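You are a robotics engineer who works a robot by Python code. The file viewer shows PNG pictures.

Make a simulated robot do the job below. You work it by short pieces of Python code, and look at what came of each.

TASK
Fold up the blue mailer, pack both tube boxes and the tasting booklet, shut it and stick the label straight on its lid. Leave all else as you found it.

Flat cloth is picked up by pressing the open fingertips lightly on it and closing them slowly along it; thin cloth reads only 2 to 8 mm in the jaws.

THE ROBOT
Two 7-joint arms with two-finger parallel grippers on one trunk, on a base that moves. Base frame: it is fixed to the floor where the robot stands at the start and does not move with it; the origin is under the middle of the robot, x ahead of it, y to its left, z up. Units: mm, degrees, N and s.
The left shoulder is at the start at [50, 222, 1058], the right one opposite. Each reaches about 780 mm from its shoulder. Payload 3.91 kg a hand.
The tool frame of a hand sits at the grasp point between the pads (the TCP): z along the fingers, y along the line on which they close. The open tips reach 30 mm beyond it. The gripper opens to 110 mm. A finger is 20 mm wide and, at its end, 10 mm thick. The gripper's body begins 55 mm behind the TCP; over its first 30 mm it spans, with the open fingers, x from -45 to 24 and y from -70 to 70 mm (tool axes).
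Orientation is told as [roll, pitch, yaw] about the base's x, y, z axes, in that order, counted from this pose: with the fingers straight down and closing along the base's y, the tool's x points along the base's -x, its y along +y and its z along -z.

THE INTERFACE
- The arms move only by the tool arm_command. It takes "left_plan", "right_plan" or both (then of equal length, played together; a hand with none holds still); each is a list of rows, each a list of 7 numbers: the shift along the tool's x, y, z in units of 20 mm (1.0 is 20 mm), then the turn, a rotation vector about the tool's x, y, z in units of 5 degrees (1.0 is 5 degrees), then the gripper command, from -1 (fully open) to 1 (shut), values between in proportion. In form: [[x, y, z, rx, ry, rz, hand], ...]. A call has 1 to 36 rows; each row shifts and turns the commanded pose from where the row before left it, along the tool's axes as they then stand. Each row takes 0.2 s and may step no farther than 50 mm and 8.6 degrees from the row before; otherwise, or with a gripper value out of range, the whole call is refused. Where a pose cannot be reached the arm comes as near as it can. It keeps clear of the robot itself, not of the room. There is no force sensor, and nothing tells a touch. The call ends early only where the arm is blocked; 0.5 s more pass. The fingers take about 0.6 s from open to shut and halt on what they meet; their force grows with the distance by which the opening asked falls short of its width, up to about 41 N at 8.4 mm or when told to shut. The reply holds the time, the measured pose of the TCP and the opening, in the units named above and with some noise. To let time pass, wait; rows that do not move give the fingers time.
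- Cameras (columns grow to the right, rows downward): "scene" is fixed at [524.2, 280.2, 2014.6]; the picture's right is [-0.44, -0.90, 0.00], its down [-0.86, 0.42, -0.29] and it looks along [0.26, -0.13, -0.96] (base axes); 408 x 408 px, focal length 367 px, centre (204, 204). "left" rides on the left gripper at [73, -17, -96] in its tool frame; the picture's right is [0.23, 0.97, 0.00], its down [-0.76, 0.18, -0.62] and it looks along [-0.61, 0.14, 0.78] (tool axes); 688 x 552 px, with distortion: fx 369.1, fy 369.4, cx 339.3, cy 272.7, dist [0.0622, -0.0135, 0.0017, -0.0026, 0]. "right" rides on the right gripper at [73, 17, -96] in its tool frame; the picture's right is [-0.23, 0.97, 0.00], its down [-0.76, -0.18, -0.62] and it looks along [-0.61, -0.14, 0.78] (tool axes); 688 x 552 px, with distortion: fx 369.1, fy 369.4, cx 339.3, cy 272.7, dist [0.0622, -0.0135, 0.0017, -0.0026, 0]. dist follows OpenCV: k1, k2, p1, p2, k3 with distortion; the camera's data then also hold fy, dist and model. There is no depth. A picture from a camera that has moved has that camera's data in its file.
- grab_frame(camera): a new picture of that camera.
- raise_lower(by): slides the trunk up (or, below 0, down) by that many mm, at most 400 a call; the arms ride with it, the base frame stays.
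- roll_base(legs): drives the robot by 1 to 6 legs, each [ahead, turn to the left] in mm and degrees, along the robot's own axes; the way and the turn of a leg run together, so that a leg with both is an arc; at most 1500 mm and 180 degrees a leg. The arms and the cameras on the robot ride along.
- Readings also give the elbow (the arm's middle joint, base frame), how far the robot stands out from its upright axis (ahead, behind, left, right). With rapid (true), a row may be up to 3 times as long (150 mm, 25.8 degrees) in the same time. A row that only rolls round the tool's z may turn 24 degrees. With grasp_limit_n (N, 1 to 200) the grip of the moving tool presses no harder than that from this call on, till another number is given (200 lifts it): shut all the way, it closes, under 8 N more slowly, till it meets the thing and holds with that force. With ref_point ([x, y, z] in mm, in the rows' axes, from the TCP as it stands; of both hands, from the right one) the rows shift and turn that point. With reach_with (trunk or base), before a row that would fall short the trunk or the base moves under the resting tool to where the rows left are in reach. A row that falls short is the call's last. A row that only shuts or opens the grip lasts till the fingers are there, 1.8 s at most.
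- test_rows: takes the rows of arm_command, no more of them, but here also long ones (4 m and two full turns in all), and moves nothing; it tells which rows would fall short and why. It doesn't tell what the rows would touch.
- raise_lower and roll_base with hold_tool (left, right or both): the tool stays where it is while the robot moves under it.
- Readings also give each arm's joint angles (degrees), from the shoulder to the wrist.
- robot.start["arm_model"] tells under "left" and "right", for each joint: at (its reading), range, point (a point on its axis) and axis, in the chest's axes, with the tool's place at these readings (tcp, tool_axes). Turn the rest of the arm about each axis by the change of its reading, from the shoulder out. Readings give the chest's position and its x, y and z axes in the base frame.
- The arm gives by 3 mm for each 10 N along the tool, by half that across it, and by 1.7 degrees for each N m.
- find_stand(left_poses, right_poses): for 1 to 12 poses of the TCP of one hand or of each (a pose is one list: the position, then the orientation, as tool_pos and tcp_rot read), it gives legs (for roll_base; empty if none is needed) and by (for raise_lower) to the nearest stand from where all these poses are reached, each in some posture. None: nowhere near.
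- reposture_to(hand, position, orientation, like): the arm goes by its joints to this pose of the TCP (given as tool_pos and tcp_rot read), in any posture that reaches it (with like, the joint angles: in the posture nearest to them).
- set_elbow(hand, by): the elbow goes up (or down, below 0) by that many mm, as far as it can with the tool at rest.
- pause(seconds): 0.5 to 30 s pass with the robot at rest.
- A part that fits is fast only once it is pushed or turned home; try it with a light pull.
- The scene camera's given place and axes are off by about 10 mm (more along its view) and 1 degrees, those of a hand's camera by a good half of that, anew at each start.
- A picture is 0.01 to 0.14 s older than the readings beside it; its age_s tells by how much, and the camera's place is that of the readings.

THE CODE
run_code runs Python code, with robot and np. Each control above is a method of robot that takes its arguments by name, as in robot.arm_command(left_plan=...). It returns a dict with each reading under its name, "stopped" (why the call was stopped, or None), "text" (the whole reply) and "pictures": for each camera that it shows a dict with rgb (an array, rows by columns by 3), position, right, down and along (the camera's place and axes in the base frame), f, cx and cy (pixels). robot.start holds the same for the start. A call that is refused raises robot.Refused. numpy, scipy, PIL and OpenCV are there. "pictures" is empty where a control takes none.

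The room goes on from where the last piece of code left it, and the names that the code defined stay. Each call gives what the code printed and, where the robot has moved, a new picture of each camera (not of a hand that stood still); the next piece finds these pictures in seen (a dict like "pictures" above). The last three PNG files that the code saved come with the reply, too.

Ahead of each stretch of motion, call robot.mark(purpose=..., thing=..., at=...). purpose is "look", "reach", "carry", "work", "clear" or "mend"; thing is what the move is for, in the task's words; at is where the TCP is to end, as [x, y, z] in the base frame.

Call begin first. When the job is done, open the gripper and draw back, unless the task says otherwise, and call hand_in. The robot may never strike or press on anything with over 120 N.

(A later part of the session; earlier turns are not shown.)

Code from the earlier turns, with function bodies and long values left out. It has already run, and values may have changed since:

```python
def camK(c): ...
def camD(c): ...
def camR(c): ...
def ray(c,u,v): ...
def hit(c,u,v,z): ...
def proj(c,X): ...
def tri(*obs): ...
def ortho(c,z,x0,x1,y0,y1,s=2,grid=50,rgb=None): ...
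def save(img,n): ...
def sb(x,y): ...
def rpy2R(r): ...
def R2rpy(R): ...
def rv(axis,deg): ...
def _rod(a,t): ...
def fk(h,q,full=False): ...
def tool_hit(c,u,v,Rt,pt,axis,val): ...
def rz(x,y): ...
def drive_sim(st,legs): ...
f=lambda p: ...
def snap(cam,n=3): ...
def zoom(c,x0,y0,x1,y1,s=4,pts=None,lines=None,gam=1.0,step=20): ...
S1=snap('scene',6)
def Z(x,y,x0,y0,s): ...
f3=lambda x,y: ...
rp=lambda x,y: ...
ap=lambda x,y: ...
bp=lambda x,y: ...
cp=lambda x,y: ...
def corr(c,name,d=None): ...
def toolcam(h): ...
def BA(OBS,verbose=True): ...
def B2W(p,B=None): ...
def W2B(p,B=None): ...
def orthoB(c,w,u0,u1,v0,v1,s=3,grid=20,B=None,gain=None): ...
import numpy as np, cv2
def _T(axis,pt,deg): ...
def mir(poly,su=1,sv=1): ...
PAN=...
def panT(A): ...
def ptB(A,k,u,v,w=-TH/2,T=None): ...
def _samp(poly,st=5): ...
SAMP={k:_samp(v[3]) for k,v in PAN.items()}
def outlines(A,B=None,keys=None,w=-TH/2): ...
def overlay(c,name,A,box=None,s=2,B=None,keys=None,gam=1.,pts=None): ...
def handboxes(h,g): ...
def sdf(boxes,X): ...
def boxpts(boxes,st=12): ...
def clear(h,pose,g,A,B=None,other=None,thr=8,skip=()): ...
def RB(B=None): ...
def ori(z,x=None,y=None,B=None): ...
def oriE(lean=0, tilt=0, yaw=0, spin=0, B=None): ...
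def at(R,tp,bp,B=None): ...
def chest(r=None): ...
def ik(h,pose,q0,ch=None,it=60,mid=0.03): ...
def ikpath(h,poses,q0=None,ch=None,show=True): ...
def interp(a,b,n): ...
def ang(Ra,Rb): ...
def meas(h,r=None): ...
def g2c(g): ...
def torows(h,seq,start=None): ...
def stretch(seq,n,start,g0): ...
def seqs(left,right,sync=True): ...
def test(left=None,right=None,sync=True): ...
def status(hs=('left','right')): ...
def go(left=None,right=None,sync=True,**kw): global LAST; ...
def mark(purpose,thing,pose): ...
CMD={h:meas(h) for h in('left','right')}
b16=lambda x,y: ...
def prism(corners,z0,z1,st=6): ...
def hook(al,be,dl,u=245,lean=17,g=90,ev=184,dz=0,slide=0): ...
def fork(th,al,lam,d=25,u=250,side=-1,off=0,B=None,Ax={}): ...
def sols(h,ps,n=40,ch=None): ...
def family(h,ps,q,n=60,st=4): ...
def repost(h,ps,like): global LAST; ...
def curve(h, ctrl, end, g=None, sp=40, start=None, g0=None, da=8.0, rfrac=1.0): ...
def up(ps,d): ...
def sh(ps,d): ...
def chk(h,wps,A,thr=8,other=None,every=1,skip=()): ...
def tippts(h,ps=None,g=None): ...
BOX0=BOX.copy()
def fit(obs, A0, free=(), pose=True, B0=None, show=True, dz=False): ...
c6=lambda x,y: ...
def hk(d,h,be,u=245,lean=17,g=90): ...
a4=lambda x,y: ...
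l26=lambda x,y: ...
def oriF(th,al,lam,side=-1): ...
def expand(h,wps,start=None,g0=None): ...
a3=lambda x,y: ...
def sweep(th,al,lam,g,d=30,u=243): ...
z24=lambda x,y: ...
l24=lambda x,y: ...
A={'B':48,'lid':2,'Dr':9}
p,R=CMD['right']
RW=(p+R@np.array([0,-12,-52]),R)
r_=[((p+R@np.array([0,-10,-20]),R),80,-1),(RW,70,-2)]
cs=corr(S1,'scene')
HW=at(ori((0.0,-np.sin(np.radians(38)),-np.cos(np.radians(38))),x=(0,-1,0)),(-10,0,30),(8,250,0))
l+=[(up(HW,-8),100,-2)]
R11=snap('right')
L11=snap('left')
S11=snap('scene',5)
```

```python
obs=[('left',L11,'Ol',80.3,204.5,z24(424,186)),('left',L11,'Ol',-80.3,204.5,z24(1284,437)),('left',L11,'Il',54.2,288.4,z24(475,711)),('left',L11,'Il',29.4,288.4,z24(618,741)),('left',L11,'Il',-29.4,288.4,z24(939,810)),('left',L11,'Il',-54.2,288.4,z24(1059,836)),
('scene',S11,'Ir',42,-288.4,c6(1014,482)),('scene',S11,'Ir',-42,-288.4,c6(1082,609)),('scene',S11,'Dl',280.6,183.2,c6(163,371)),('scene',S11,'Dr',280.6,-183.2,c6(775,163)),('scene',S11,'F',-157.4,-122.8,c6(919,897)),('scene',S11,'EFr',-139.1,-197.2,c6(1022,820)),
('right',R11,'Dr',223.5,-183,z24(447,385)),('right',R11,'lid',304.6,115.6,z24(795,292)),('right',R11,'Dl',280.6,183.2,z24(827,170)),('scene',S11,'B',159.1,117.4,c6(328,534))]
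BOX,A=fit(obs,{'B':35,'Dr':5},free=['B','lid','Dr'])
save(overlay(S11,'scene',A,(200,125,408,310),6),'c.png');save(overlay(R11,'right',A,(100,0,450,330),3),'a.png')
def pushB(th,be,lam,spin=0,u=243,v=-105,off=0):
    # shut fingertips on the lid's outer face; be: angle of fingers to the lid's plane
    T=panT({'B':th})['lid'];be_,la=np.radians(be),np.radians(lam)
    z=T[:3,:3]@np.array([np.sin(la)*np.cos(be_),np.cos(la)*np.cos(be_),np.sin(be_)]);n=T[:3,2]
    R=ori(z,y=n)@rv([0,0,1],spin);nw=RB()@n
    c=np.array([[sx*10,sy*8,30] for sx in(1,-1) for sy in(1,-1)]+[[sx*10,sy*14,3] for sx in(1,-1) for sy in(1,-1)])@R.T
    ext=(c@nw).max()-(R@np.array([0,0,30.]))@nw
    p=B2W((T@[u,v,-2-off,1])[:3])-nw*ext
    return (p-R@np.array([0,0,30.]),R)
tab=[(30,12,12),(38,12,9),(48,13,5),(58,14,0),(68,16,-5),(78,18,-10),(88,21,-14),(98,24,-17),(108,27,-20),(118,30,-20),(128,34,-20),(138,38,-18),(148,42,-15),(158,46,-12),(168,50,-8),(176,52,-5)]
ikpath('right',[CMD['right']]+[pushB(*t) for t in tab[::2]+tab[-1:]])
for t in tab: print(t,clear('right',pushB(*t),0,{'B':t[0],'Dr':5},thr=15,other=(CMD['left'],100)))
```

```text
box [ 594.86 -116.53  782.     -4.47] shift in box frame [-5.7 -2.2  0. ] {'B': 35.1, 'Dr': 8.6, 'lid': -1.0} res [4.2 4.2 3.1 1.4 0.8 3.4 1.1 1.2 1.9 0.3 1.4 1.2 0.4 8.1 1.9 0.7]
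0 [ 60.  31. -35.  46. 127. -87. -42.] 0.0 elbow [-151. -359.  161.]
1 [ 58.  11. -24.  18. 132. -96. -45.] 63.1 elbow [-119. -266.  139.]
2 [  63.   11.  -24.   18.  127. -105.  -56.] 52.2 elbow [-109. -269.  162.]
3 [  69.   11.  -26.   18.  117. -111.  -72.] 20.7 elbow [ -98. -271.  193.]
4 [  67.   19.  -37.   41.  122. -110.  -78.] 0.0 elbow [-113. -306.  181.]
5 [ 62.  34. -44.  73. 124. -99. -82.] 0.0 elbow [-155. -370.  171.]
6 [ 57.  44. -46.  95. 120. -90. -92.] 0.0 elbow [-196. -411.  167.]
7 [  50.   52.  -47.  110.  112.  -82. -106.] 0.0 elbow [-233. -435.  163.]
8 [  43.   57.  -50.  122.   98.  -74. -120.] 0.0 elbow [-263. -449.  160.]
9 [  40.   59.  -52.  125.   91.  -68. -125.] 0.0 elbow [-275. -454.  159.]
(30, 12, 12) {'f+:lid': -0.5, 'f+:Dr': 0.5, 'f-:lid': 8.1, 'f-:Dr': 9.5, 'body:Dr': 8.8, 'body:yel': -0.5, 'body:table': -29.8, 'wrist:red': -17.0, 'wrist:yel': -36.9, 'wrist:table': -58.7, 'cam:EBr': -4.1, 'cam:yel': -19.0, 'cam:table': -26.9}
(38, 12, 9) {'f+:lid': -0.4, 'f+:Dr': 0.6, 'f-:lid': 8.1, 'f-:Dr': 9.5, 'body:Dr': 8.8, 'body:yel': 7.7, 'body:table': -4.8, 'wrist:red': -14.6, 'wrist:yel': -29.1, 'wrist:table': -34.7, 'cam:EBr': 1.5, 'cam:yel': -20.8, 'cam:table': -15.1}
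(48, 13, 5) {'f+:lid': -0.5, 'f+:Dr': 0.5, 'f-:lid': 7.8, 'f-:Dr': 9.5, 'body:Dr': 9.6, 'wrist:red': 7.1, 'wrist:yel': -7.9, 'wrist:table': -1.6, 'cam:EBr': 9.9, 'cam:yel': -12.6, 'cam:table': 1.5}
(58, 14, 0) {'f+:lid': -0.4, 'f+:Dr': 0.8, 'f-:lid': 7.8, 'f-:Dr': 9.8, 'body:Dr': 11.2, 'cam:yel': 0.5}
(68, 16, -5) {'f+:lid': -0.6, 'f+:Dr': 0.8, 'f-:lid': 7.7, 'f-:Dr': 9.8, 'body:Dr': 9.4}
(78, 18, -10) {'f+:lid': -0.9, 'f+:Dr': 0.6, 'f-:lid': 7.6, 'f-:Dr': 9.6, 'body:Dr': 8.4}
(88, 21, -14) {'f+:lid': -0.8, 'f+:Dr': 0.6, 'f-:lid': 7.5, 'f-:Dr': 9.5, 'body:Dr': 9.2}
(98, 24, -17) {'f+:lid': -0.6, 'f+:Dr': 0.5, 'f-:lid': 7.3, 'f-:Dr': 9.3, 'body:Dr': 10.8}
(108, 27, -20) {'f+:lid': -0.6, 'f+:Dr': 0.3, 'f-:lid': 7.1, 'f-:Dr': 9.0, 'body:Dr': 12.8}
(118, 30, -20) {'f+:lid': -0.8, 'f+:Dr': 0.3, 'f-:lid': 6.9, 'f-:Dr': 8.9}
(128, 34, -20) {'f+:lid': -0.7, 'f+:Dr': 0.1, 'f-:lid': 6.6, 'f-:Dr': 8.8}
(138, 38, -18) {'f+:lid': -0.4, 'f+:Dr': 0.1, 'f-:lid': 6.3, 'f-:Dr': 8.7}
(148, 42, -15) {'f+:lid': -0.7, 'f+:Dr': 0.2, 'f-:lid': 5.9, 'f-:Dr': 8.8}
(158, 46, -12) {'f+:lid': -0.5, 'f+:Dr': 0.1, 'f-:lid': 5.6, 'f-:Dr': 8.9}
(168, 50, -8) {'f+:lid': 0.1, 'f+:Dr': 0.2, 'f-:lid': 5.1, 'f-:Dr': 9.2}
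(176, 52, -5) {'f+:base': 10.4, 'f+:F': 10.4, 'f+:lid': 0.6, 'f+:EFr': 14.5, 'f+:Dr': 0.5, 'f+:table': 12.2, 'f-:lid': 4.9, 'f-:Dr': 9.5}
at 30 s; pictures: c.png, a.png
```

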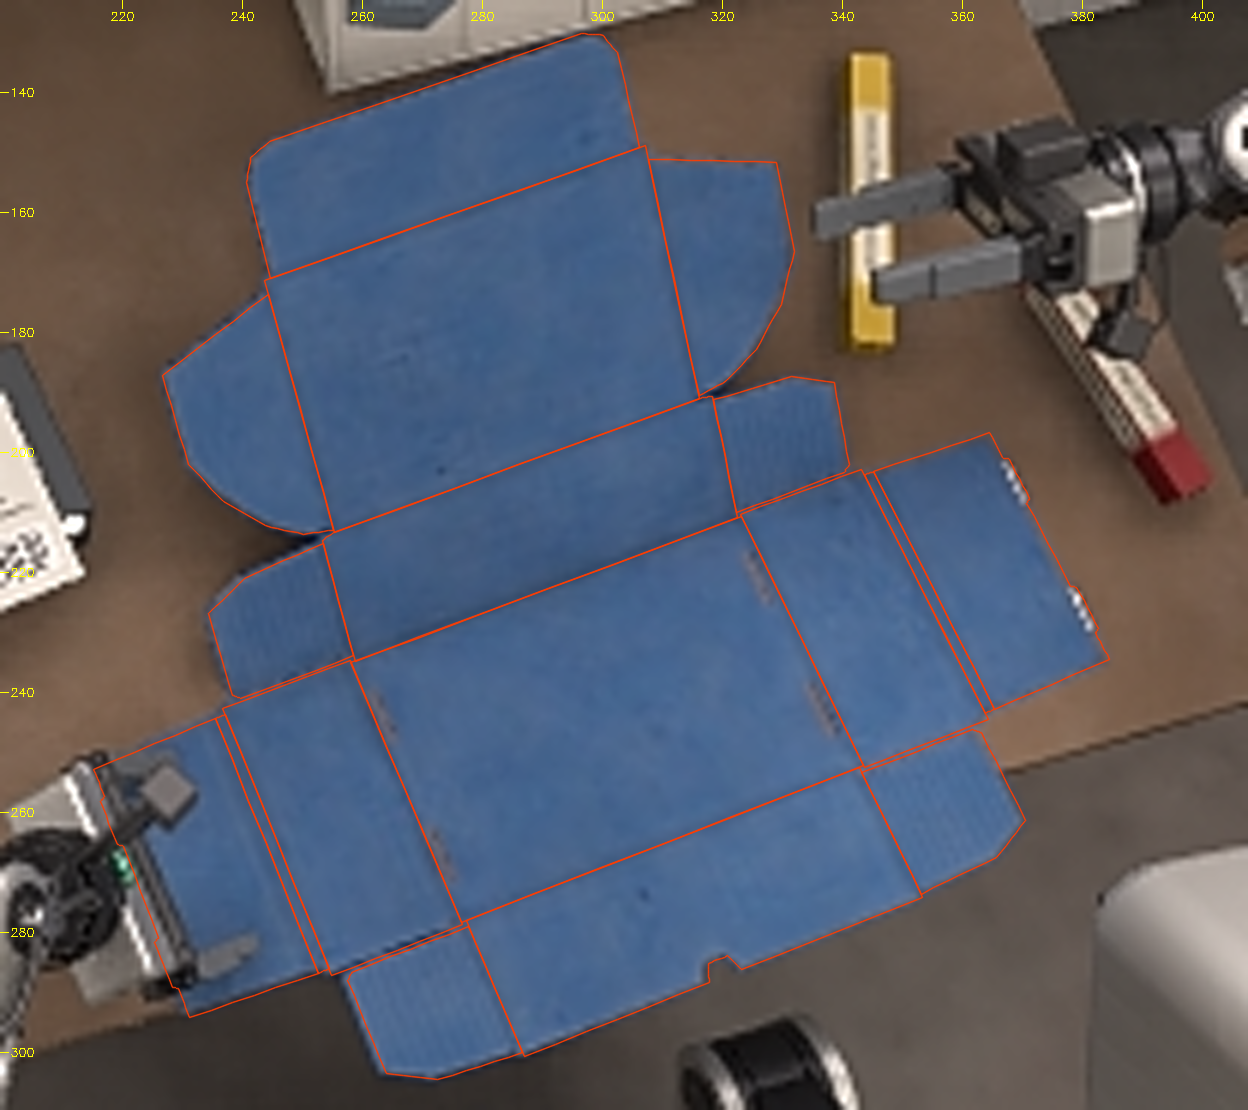

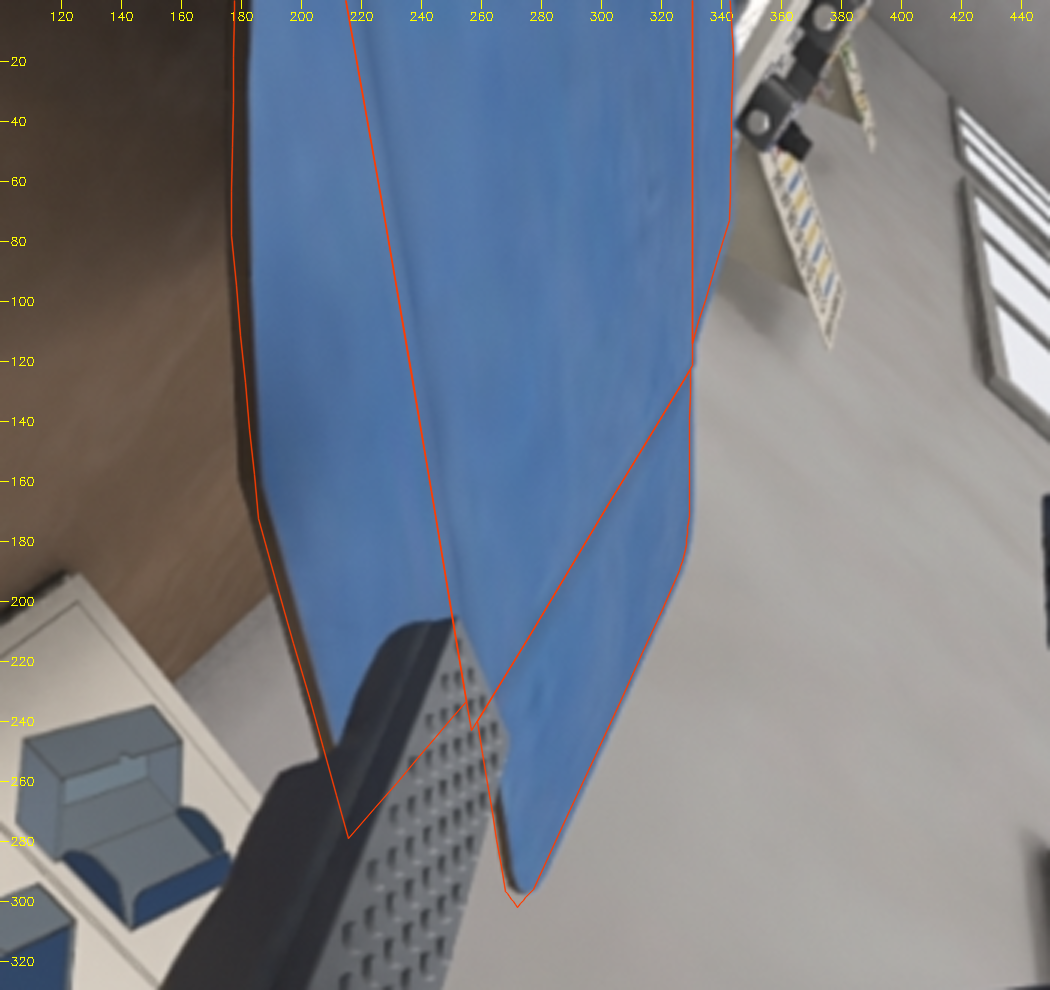

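```python
def touch(h,ps,g,A_,keys,dirw,parts=('f+','f-'),gap=0.,back=40):
    # slide the hand along dirw (from 'back' mm behind) until its fingers touch the panels
    T=panT(A_);X=np.vstack([B2W((SAMP[k]@T[k].T)[:,:3]) for k in keys]);hb=handboxes(h,g);bx=sum([hb[k] for k in parts],[])
    p,R=ps;t=-back
    for i in range(60):
        d=sdf(bx,(X-(p+dirw*t))@R).min()-1-gap
        if d<0.05:break
        t+=d
    return (p+dirw*t,R)
def pushB(th,be,lam,spin=0,u=250,v=-128,gap=0):
    A_={'B':th,'Dr':8.6};T=panT(A_)['lid'];be_,la=np.radians(be),np.radians(lam)
    z=T[:3,:3]@np.array([np.sin(la)*np.cos(be_),np.cos(la)*np.cos(be_),np.sin(be_)]);n=T[:3,2]
    R=ori(z,y=n)@rv([0,0,1],spin)
    return touch('right',at(R,(0,0,30),(T@[u,v,0,1])[:3]),0,A_,['lid','Dr'],RB()@n,gap=gap)
tab=[(35,-22,8),(44,-18,5),(53,-14,2),(62,-9,-2),(71,-4,-6),(80,1,-10),(89,6,-13),(98,11,-16),(107,16,-18),(116,21,-19),(125,26,-19),(134,31,-18),(143,36,-16),(152,41,-14),(161,46,-11),(169,50,-8),(175,52,-6)]
ikpath('right',[CMD['right']]+[pushB(*t) for t in tab[::2]])
for t in tab: print(t,clear('right',pushB(*t),0,{'B':t[0],'Dr':8.6},thr=15,other=(CMD['left'],100)))
P0=pushB(*tab[0],gap=6);p,R=P0;Pout=(p-R[:,2]*66,R)
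print(W2B(CMD['right'][0]),W2B(Pout[0]),ang(CMD['right'][1],R))
app=curve('right',[Pout[0]-R[:,2]*8],(p-R[:,2]*45,R),0,sp=20,rfrac=.7)+[(P0,0,25)]
chk('right',app,A,thr=12)
```

```text
0 [ 60.  31. -35.  46. 127. -87. -42.] 0.0 elbow [-151. -359.  161.]
1 [ 62.  17. -33.  30. 114. -75. -36.] 0.0 elbow [-120. -297.  158.]
2 [ 57.  21. -25.  44. 114. -82. -47.] 0.0 elbow [-137. -314.  139.]
3 [ 55.  23. -22.  53. 115. -92. -58.] 0.0 elbow [-146. -327.  135.]
4 [ 53.  29. -25.  67. 118. -96. -68.] 0.0 elbow [-162. -352.  134.]
5 [ 51.  37. -30.  82. 120. -95. -78.] 0.0 elbow [-187. -384.  138.]
6 [ 47.  45. -33.  96. 119. -91. -90.] 0.0 elbow [-219. -415.  142.]
7 [  42.   52.  -35.  109.  115.  -86. -104.] 0.0 elbow [-252. -437.  146.]
8 [  36.   57.  -38.  119.  105.  -80. -118.] 0.0 elbow [-278. -451.  150.]
9 [  31.   61.  -41.  125.   93.  -72. -127.] 0.0 elbow [-298. -458.  151.]
(35, -22, 8) {'f+:Dr': 0.0, 'f-:Dr': 14.0, 'body:Dr': 2.8}
(44, -18, 5) {'f+:Dr': 0.0, 'f-:Dr': 14.0, 'body:Dr': 6.6}
(53, -14, 2) {'f+:lid': 14.0, 'f+:Dr': 0.0, 'f-:Dr': 14.0, 'body:Dr': 9.8}
(62, -9, -2) {'f+:lid': 11.7, 'f+:Dr': 0.0, 'f-:Dr': 14.0, 'body:Dr': 12.2}
(71, -4, -6) {'f+:lid': 11.0, 'f+:Dr': 0.0, 'f-:Dr': 11.8, 'body:Dr': 12.6}
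(80, 1, -10) {'f+:lid': 10.9, 'f+:Dr': 0.0, 'f-:lid': 13.6, 'f-:Dr': 9.4, 'body:Dr': 13.2}
(89, 6, -13) {'f+:lid': 11.0, 'f+:Dr': 0.0, 'f-:lid': 12.7, 'f-:Dr': 8.5}
(98, 11, -16) {'f+:lid': 11.0, 'f+:Dr': 0.0, 'f-:lid': 12.1, 'f-:Dr': 8.2}
(107, 16, -18) {'f+:lid': 11.0, 'f+:Dr': 0.0, 'f-:lid': 11.8, 'f-:Dr': 8.1}
(116, 21, -19) {'f+:lid': 11.1, 'f+:Dr': 0.0, 'f-:lid': 11.5, 'f-:Dr': 7.8}
(125, 26, -19) {'f+:lid': 11.2, 'f+:Dr': 0.0, 'f-:lid': 11.3, 'f-:Dr': 7.5}
(134, 31, -18) {'f+:lid': 11.3, 'f+:Dr': 0.0, 'f-:lid': 11.3, 'f-:Dr': 7.1}
(143, 36, -16) {'f+:lid': 11.0, 'f+:Dr': 0.0, 'f-:lid': 10.8, 'f-:Dr': 5.9}
(152, 41, -14) {'f+:lid': 11.1, 'f+:Dr': 0.0, 'f-:lid': 10.7, 'f-:Dr': 5.6}
(161, 46, -11) {'f+:lid': 11.4, 'f+:Dr': 0.0, 'f-:lid': 10.2, 'f-:Dr': 5.2}
(169, 50, -8) {'f+:lid': 11.7, 'f+:Dr': 0.0, 'f-:lid': 9.8, 'f-:Dr': 5.0}
(175, 52, -6) {'f+:lid': 12.0, 'f+:EFr': 11.2, 'f+:Or': 11.3, 'f+:Dr': 0.0, 'f+:table': 13.1, 'f-:lid': 9.5, 'f-:Dr': 4.7}
[ 163.01595608 -208.7086305   153.20343694] [ 208.5593182  -216.14341424   90.50213868] 19.339408178087673
  right 0 {'f-:Dr': 11.0}
  right 1 {'f-:Dr': 7.0}
  right 2 {'f+:Dr': 6.8, 'f-:Dr': 2.4}
  right 3 {'f+:Dr': 3.0, 'f-:Dr': 12.0}
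  right 4 {'f+:Dr': 5.5}
  right 5 {'f+:Dr': 5.1}
  right 6 {'f+:Dr': 5.1, 'body:Dr': 3.3}
at 30 s; pictures: none, as the robot has not moved
```

```python
def pB(t,gap=0): return pushB(*t,v=-133+min(5,max(0,(t[0]-35)/6)),gap=gap)
P0=pB(tab[0],gap=7);p,R=P0
app=curve('right',[p-R[:,2]*85,p-R[:,2]*80-R[:,1]*8],(p-R[:,2]*35,R),0,sp=22,rfrac=.7)+[(P0,0,20)]
chk('right',app,A,thr=12)
w=[(pB(t),0,-1) for t in tab[1:14]]
test(right=app+w)
mark('work','blue mailer back wall',w[-1][0])
go(right=app+w)
R12=snap('right');L12=snap('left');S12=snap('scene',5)
A12={'B':150,'lid':4,'Dr':10}
save(overlay(L12,'left',A12,(0,0,688,400),2.4,gam=.7),'b.png')
save(overlay(R12,'right',A12,(0,0,688,400),2.4,gam=.8),'a.png')
save(overlay(S12,'scene',A12,(200,160,408,345),6),'c.png')
```

```text
right 3 {'f+:Dr': 10.4}
  right 5 {'f+:Dr': 6.1}
  right 6 {'f+:Dr': 6.1}
  right 7 {'f+:Dr': 6.1, 'body:Dr': 7.3}
34 rows: every row is in reach
right joints allow a turn about the tool's z of: [290.0, -60.0]
t 36.7 rows 34
right tcpB [ -64.8 -150.6  105.4] meas-cmd [ 0.5 -0.6  1.9] rot [-0.  -0.5 -0.2] g 0.0 q [36.1, 52.6, -31.3, 114.8, 108.3, -86.0, -109.9]
at 37 s; pictures: scene, right, b.png, a.png, c.png
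```

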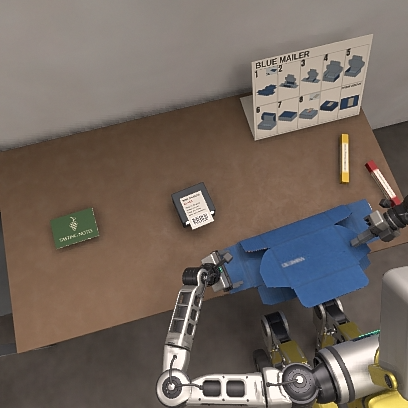

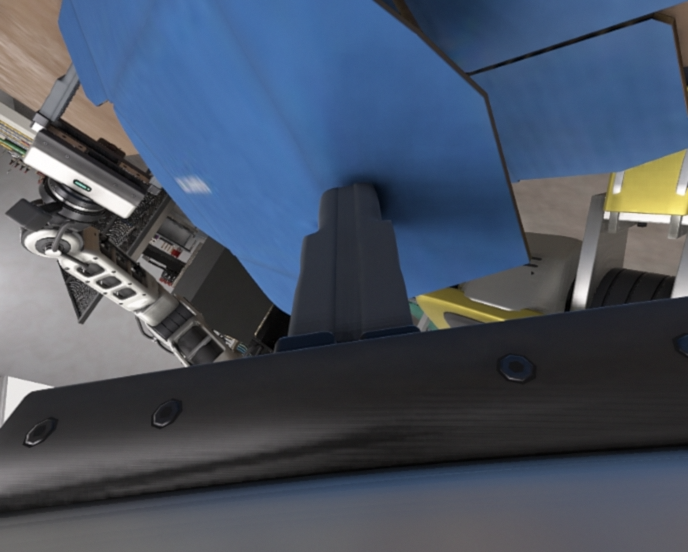

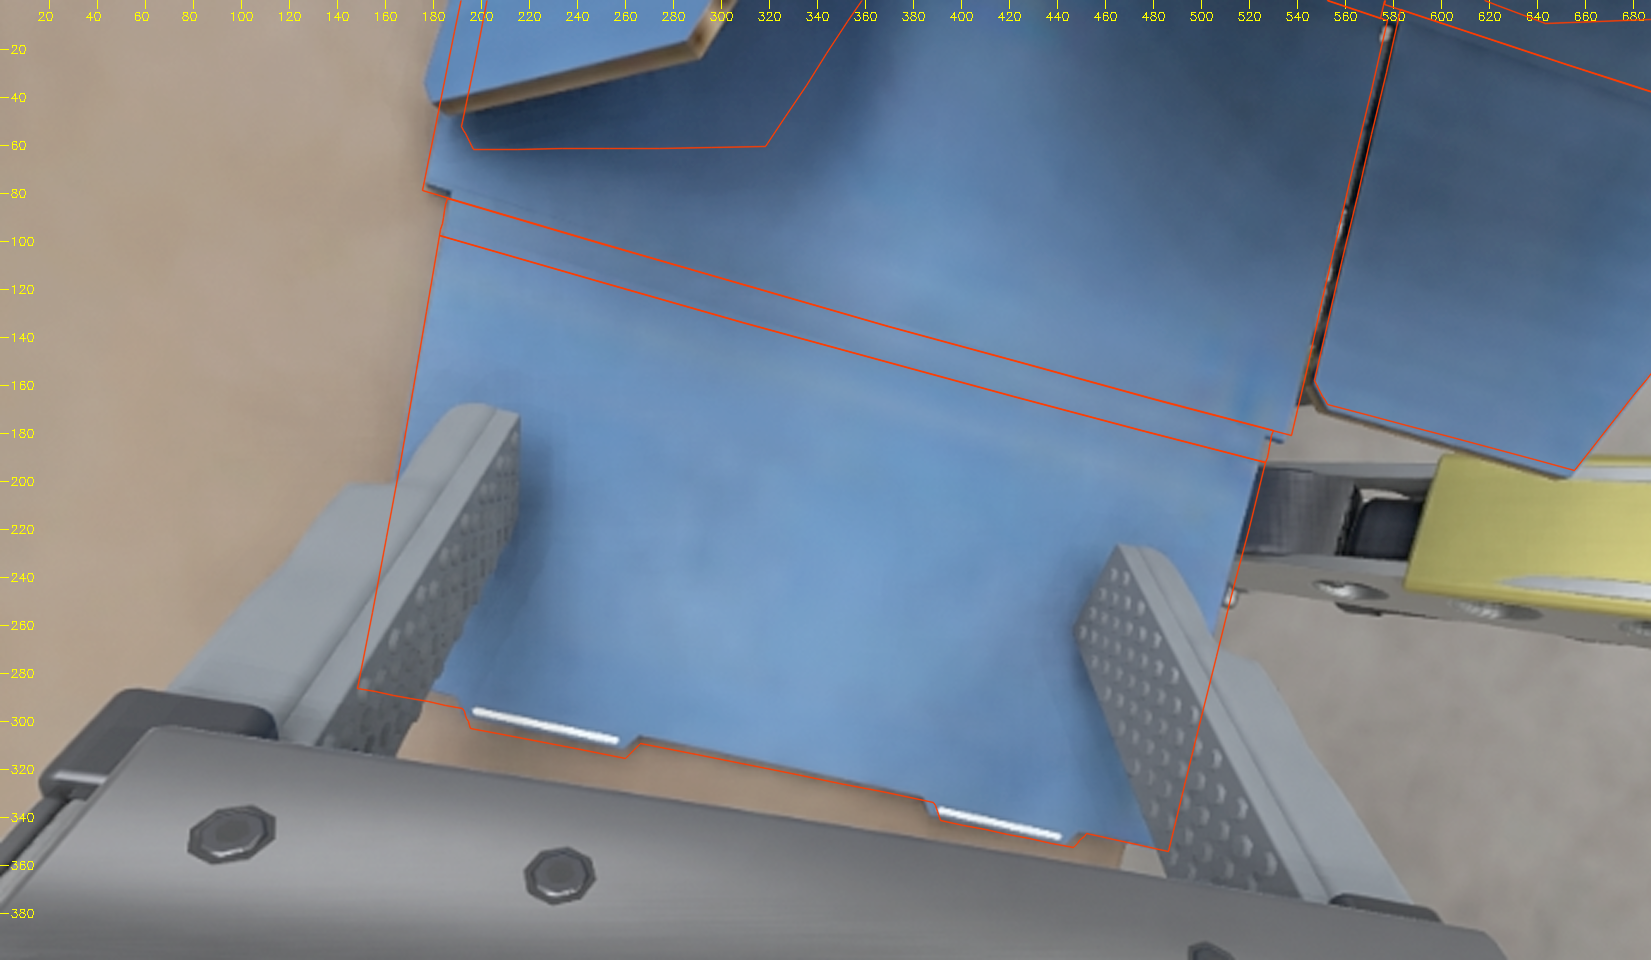

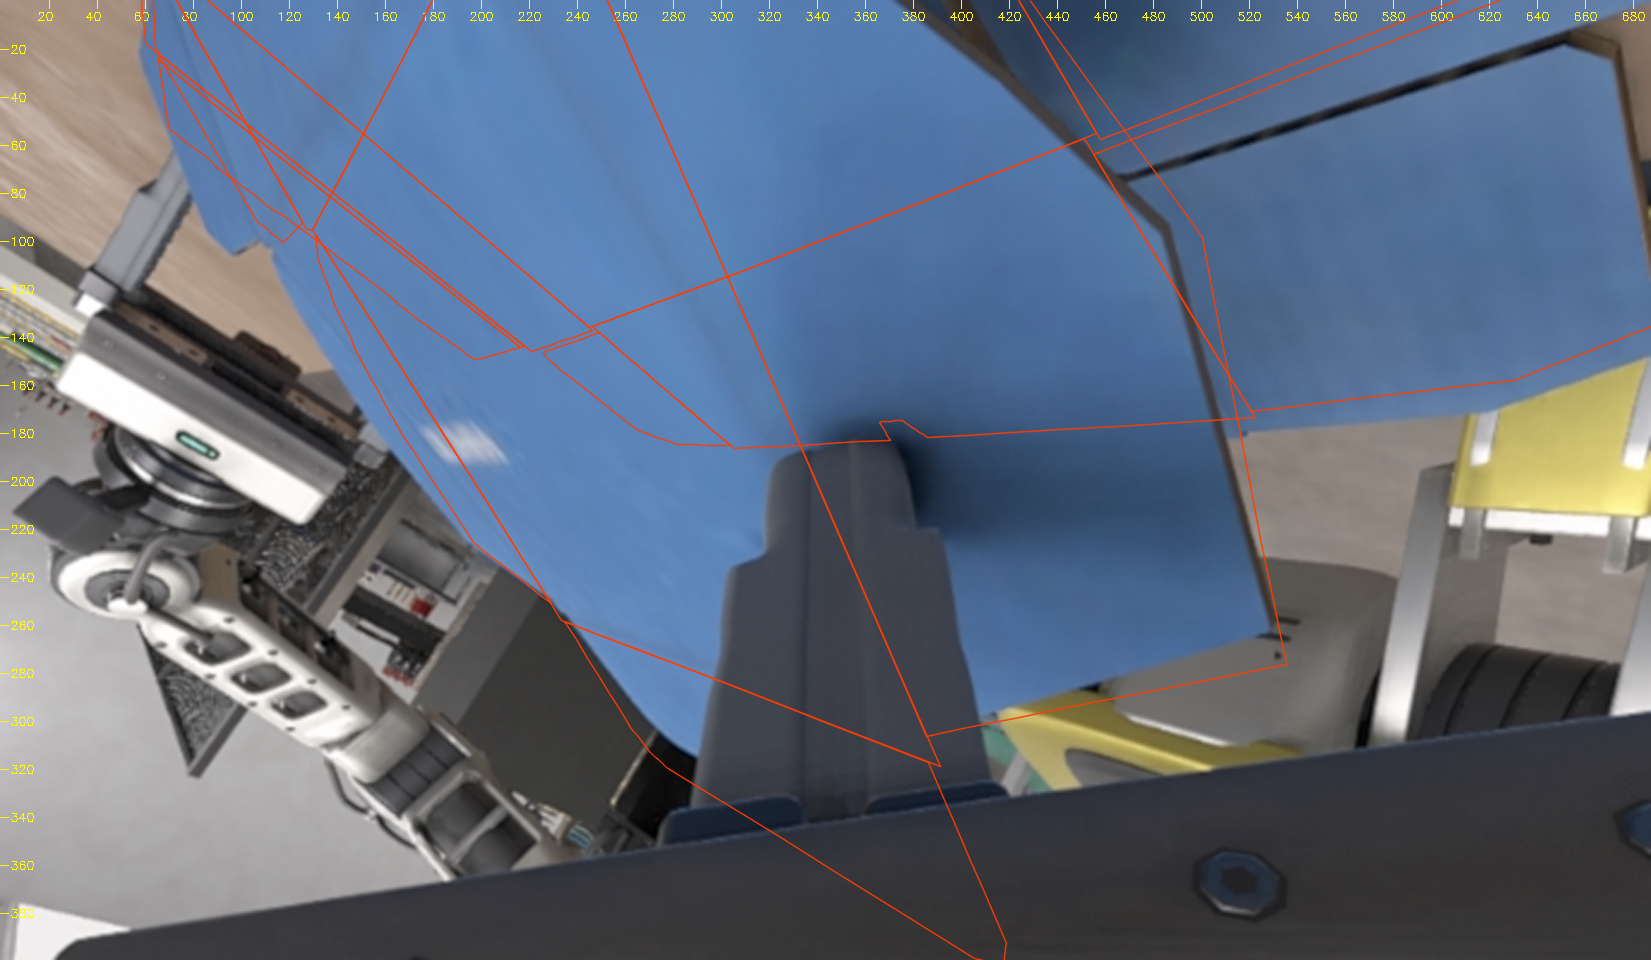

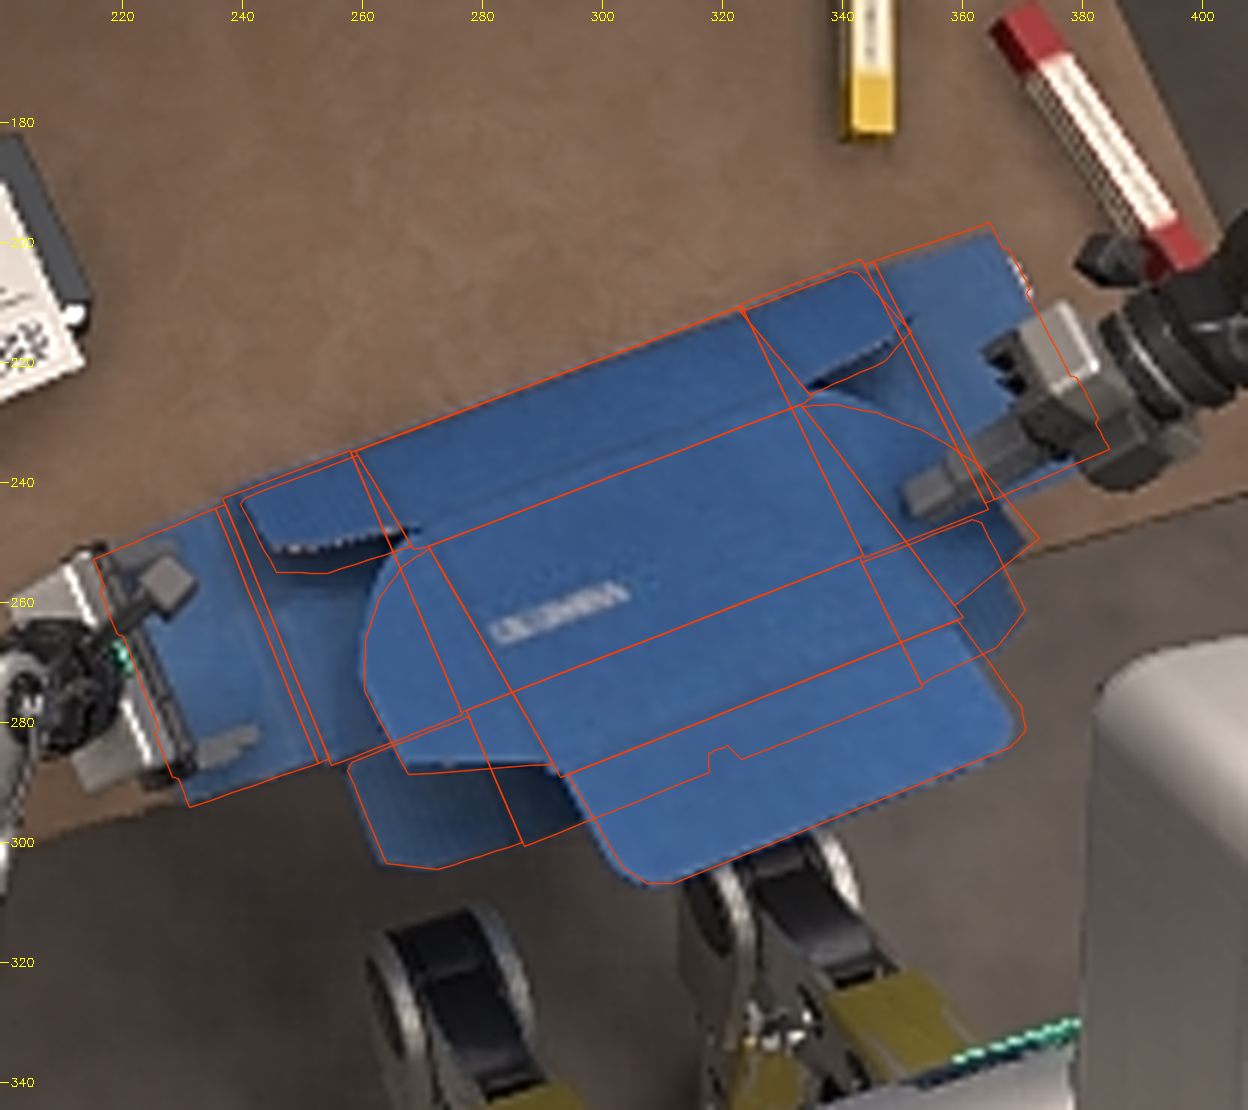

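```python
HH=[-1.0]
def panT(A):
    T={'base':np.eye(4)}
    for k,(par,ax,pt,_) in PAN.items():
        if par: T[k]=T[par]@_T(ax,(pt[0],pt[1],HH[0]),A.get(k,0))
    return T
c6b=lambda x,y:Z(x,y,200,160,6)
obs=[('left',L12,'Ol',80.3,204.5,z24(424,186)),('left',L12,'Ol',-80.3,204.5,z24(1284,437)),('left',L12,'Il',54.2,288.4,z24(475,711)),('left',L12,'Il',-54.2,288.4,z24(1059,836)),
('left',L12,'EBl',86,197.3,z24(432,103),-2),('left',L12,'EBl',139.1,197.2,z24(688,40),-2),
('right',R12,'Dr',223.5,-183,z24(1162,226),-2),('right',R12,'Dr',280.6,-183.2,z24(1268,632),-2),('right',R12,'B',159.1,117.4,z24(270,247),-1),('right',R12,'EFr',-86,-197.3,z24(1612,57)),('right',R12,'F',-157.4,-122.8,z24(1245,436)),
('scene',S12,'Dl',280.6,183.2,c6b(408,760),-2),('scene',S12,'B',159.1,117.4,c6b(423,528),-2),('scene',S12,'Ir',42,-288.4,c6b(1020,277)),('scene',S12,'Ir',73.4,-286.6,c6b(992,232))]
for hh in(-1,0,1,2):
    HH[0]=hh;B1,A1=fit(obs,{'B':143,'lid':10,'Dr':10},free=['B','lid','Dr','EBl'])
HH[0]=0;B1,A1=fit(obs,{'B':143,'lid':10,'Dr':10},free=['B','lid','Dr','EBl'])
save(overlay(L12,'left',A1,(100,0,688,240),2.8,gam=.7,B=B1),'b.png')
save(overlay(R12,'right',A1,(0,0,688,400),2.4,gam=.8,B=B1),'a.png')
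save(overlay(S12,'scene',A1,(200,160,408,345),6,B=B1),'c.png')
```

```text
box [ 590.37 -115.27  782.     -5.66] shift in box frame [-4.6  0.9  0. ] {'B': 138.7, 'lid': 19.4, 'Dr': 20.4, 'EBl': -4.9} res [1.6 3.9 3.  5.  1.5 1.7 2.  1.9 2.2 7.2 1.5 2.3 0.8 2.5 2.3]
box [ 590.5  -115.18  782.     -5.65] shift in box frame [-4.5  1.   0. ] {'B': 138.9, 'lid': 19.3, 'Dr': 22.1, 'EBl': -3.9} res [1.4 3.9 3.2 5.2 1.6 1.2 1.7 1.1 4.1 6.7 1.4 2.2 0.8 2.5 2.2]
box [ 590.66 -115.1   782.     -5.64] shift in box frame [-4.3  1.1  0. ] {'B': 139.0, 'lid': 19.5, 'Dr': 23.4, 'EBl': -2.8} res [1.2 4.  3.6 5.4 1.7 0.8 1.2 0.5 6.3 6.2 1.2 2.2 0.8 2.4 2.1]
box [ 590.82 -115.04  782.     -5.63] shift in box frame [-4.1  1.2  0. ] {'B': 139.2, 'lid': 19.7, 'Dr': 24.7, 'EBl': -1.6} res [1.1 4.1 3.9 5.5 1.8 1.  0.7 0.2 8.4 5.9 1.  2.1 0.9 2.3 2. ]
box [ 590.5  -115.18  782.     -5.65] shift in box frame [-4.5  1.   0. ] {'B': 138.9, 'lid': 19.3, 'Dr': 22.1, 'EBl': -3.9} res [1.4 3.9 3.2 5.2 1.6 1.2 1.7 1.1 4.1 6.7 1.4 2.2 0.8 2.5 2.2]
at 37 s; pictures: b.png, a.png, c.png
```

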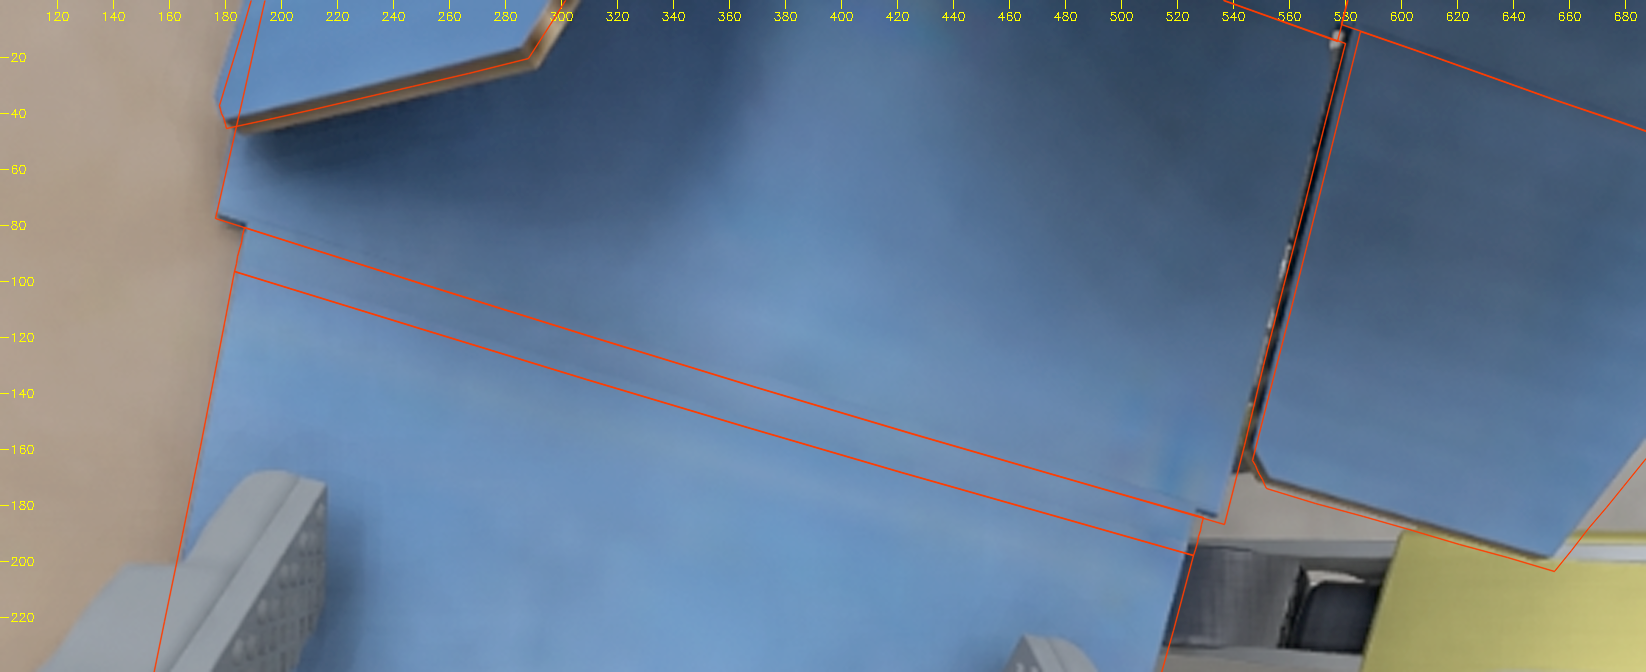

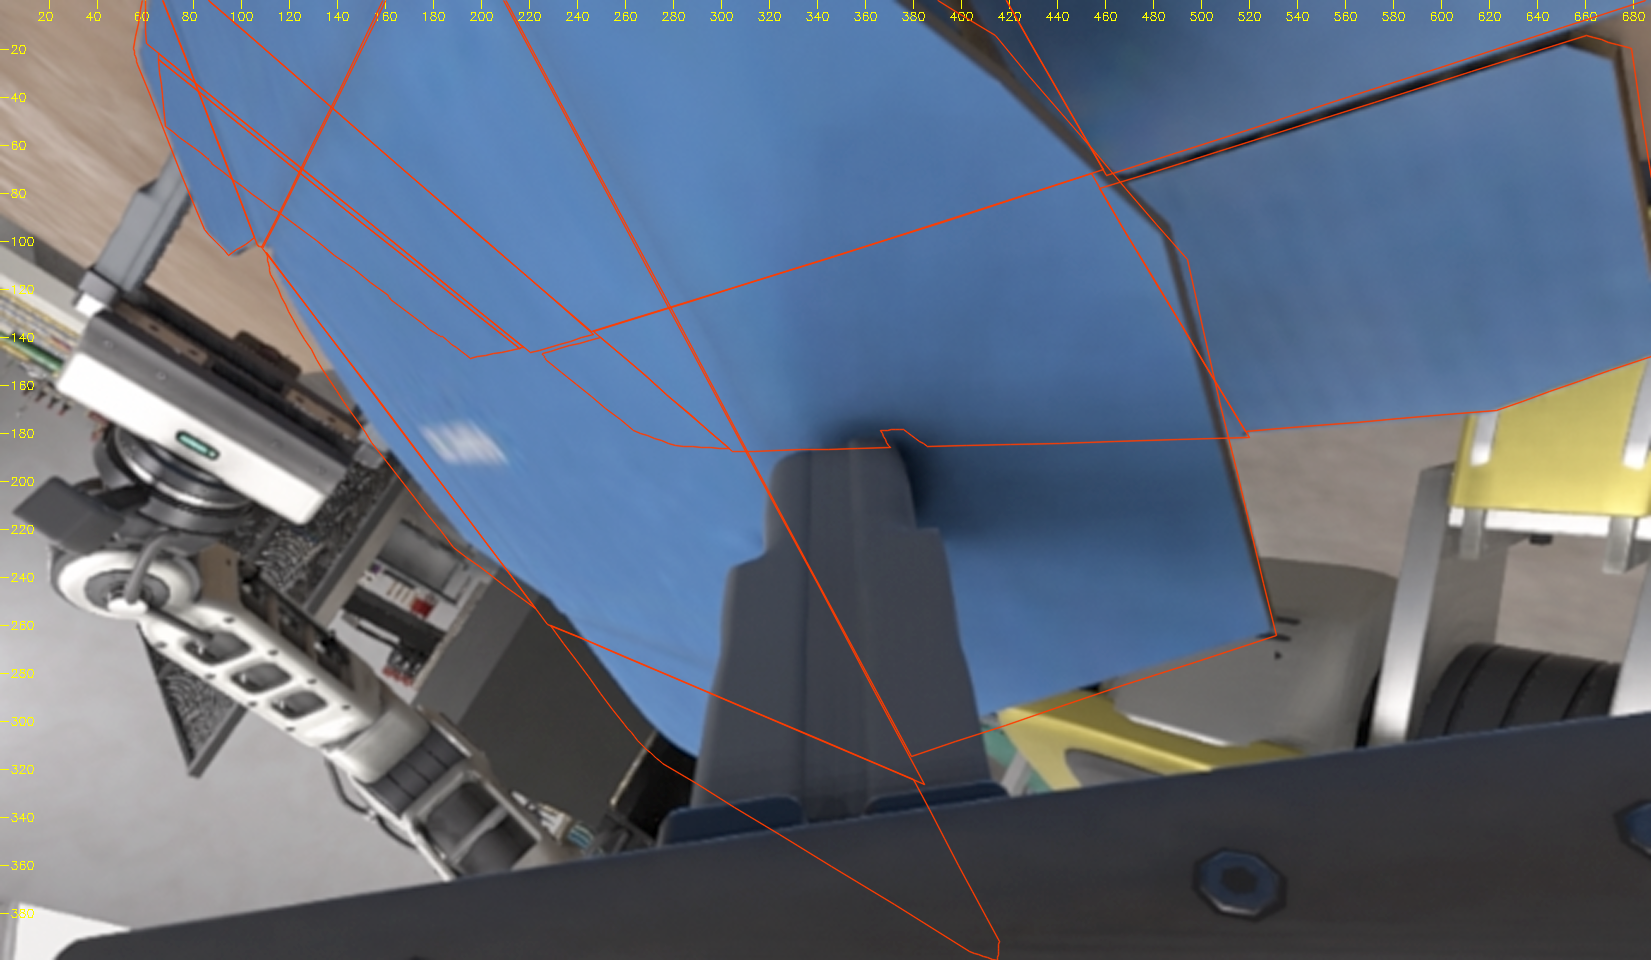

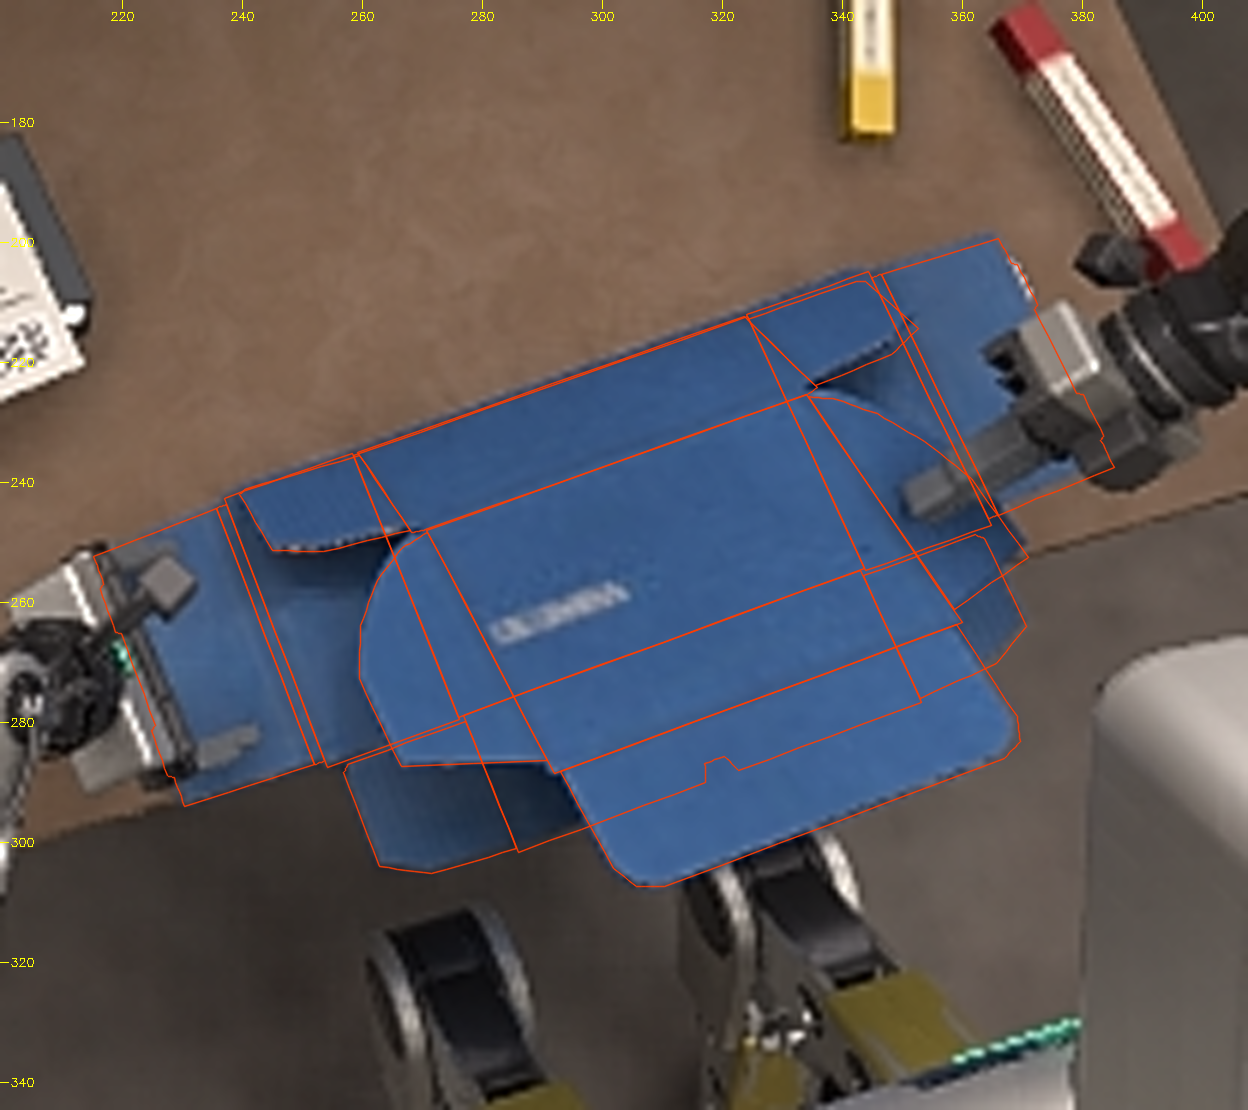

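```python
HH[0]=-0.5
w=[(pB(t),0,-1) for t in tab[12:4:-1]];print(tab[12:4:-1])
mark('work','blue mailer back wall',w[-1][0])
go(right=w)
R13=snap('right');L13=snap('left');S13=snap('scene',5)
A13={'B':80,'lid':12,'Dr':12}
save(overlay(L13,'left',A13,(0,0,688,400),2.4,gam=.7),'b.png')
save(overlay(R13,'right',A13,(0,0,688,400),2.4,gam=.8),'a.png')
save(overlay(S13,'scene',A13,(200,135,408,320),6),'c.png')
```

```text
[(143, 36, -16), (134, 31, -18), (125, 26, -19), (116, 21, -19), (107, 16, -18), (98, 11, -16), (89, 6, -13), (80, 1, -10)]
right joints allow a turn about the tool's z of: [250.0, -110.0]
t 40.7 rows 16
right tcpB [ 119.8 -157.3  170.8] meas-cmd [ 0.7  0.2 -0.6] rot [ 0.1 -0.2  0.2] g 0.0 q [57.9, 30.9, -35.7, 59.5, 127.2, -89.5, -66.5]
at 41 s; pictures: scene, right, b.png, a.png, c.png
```

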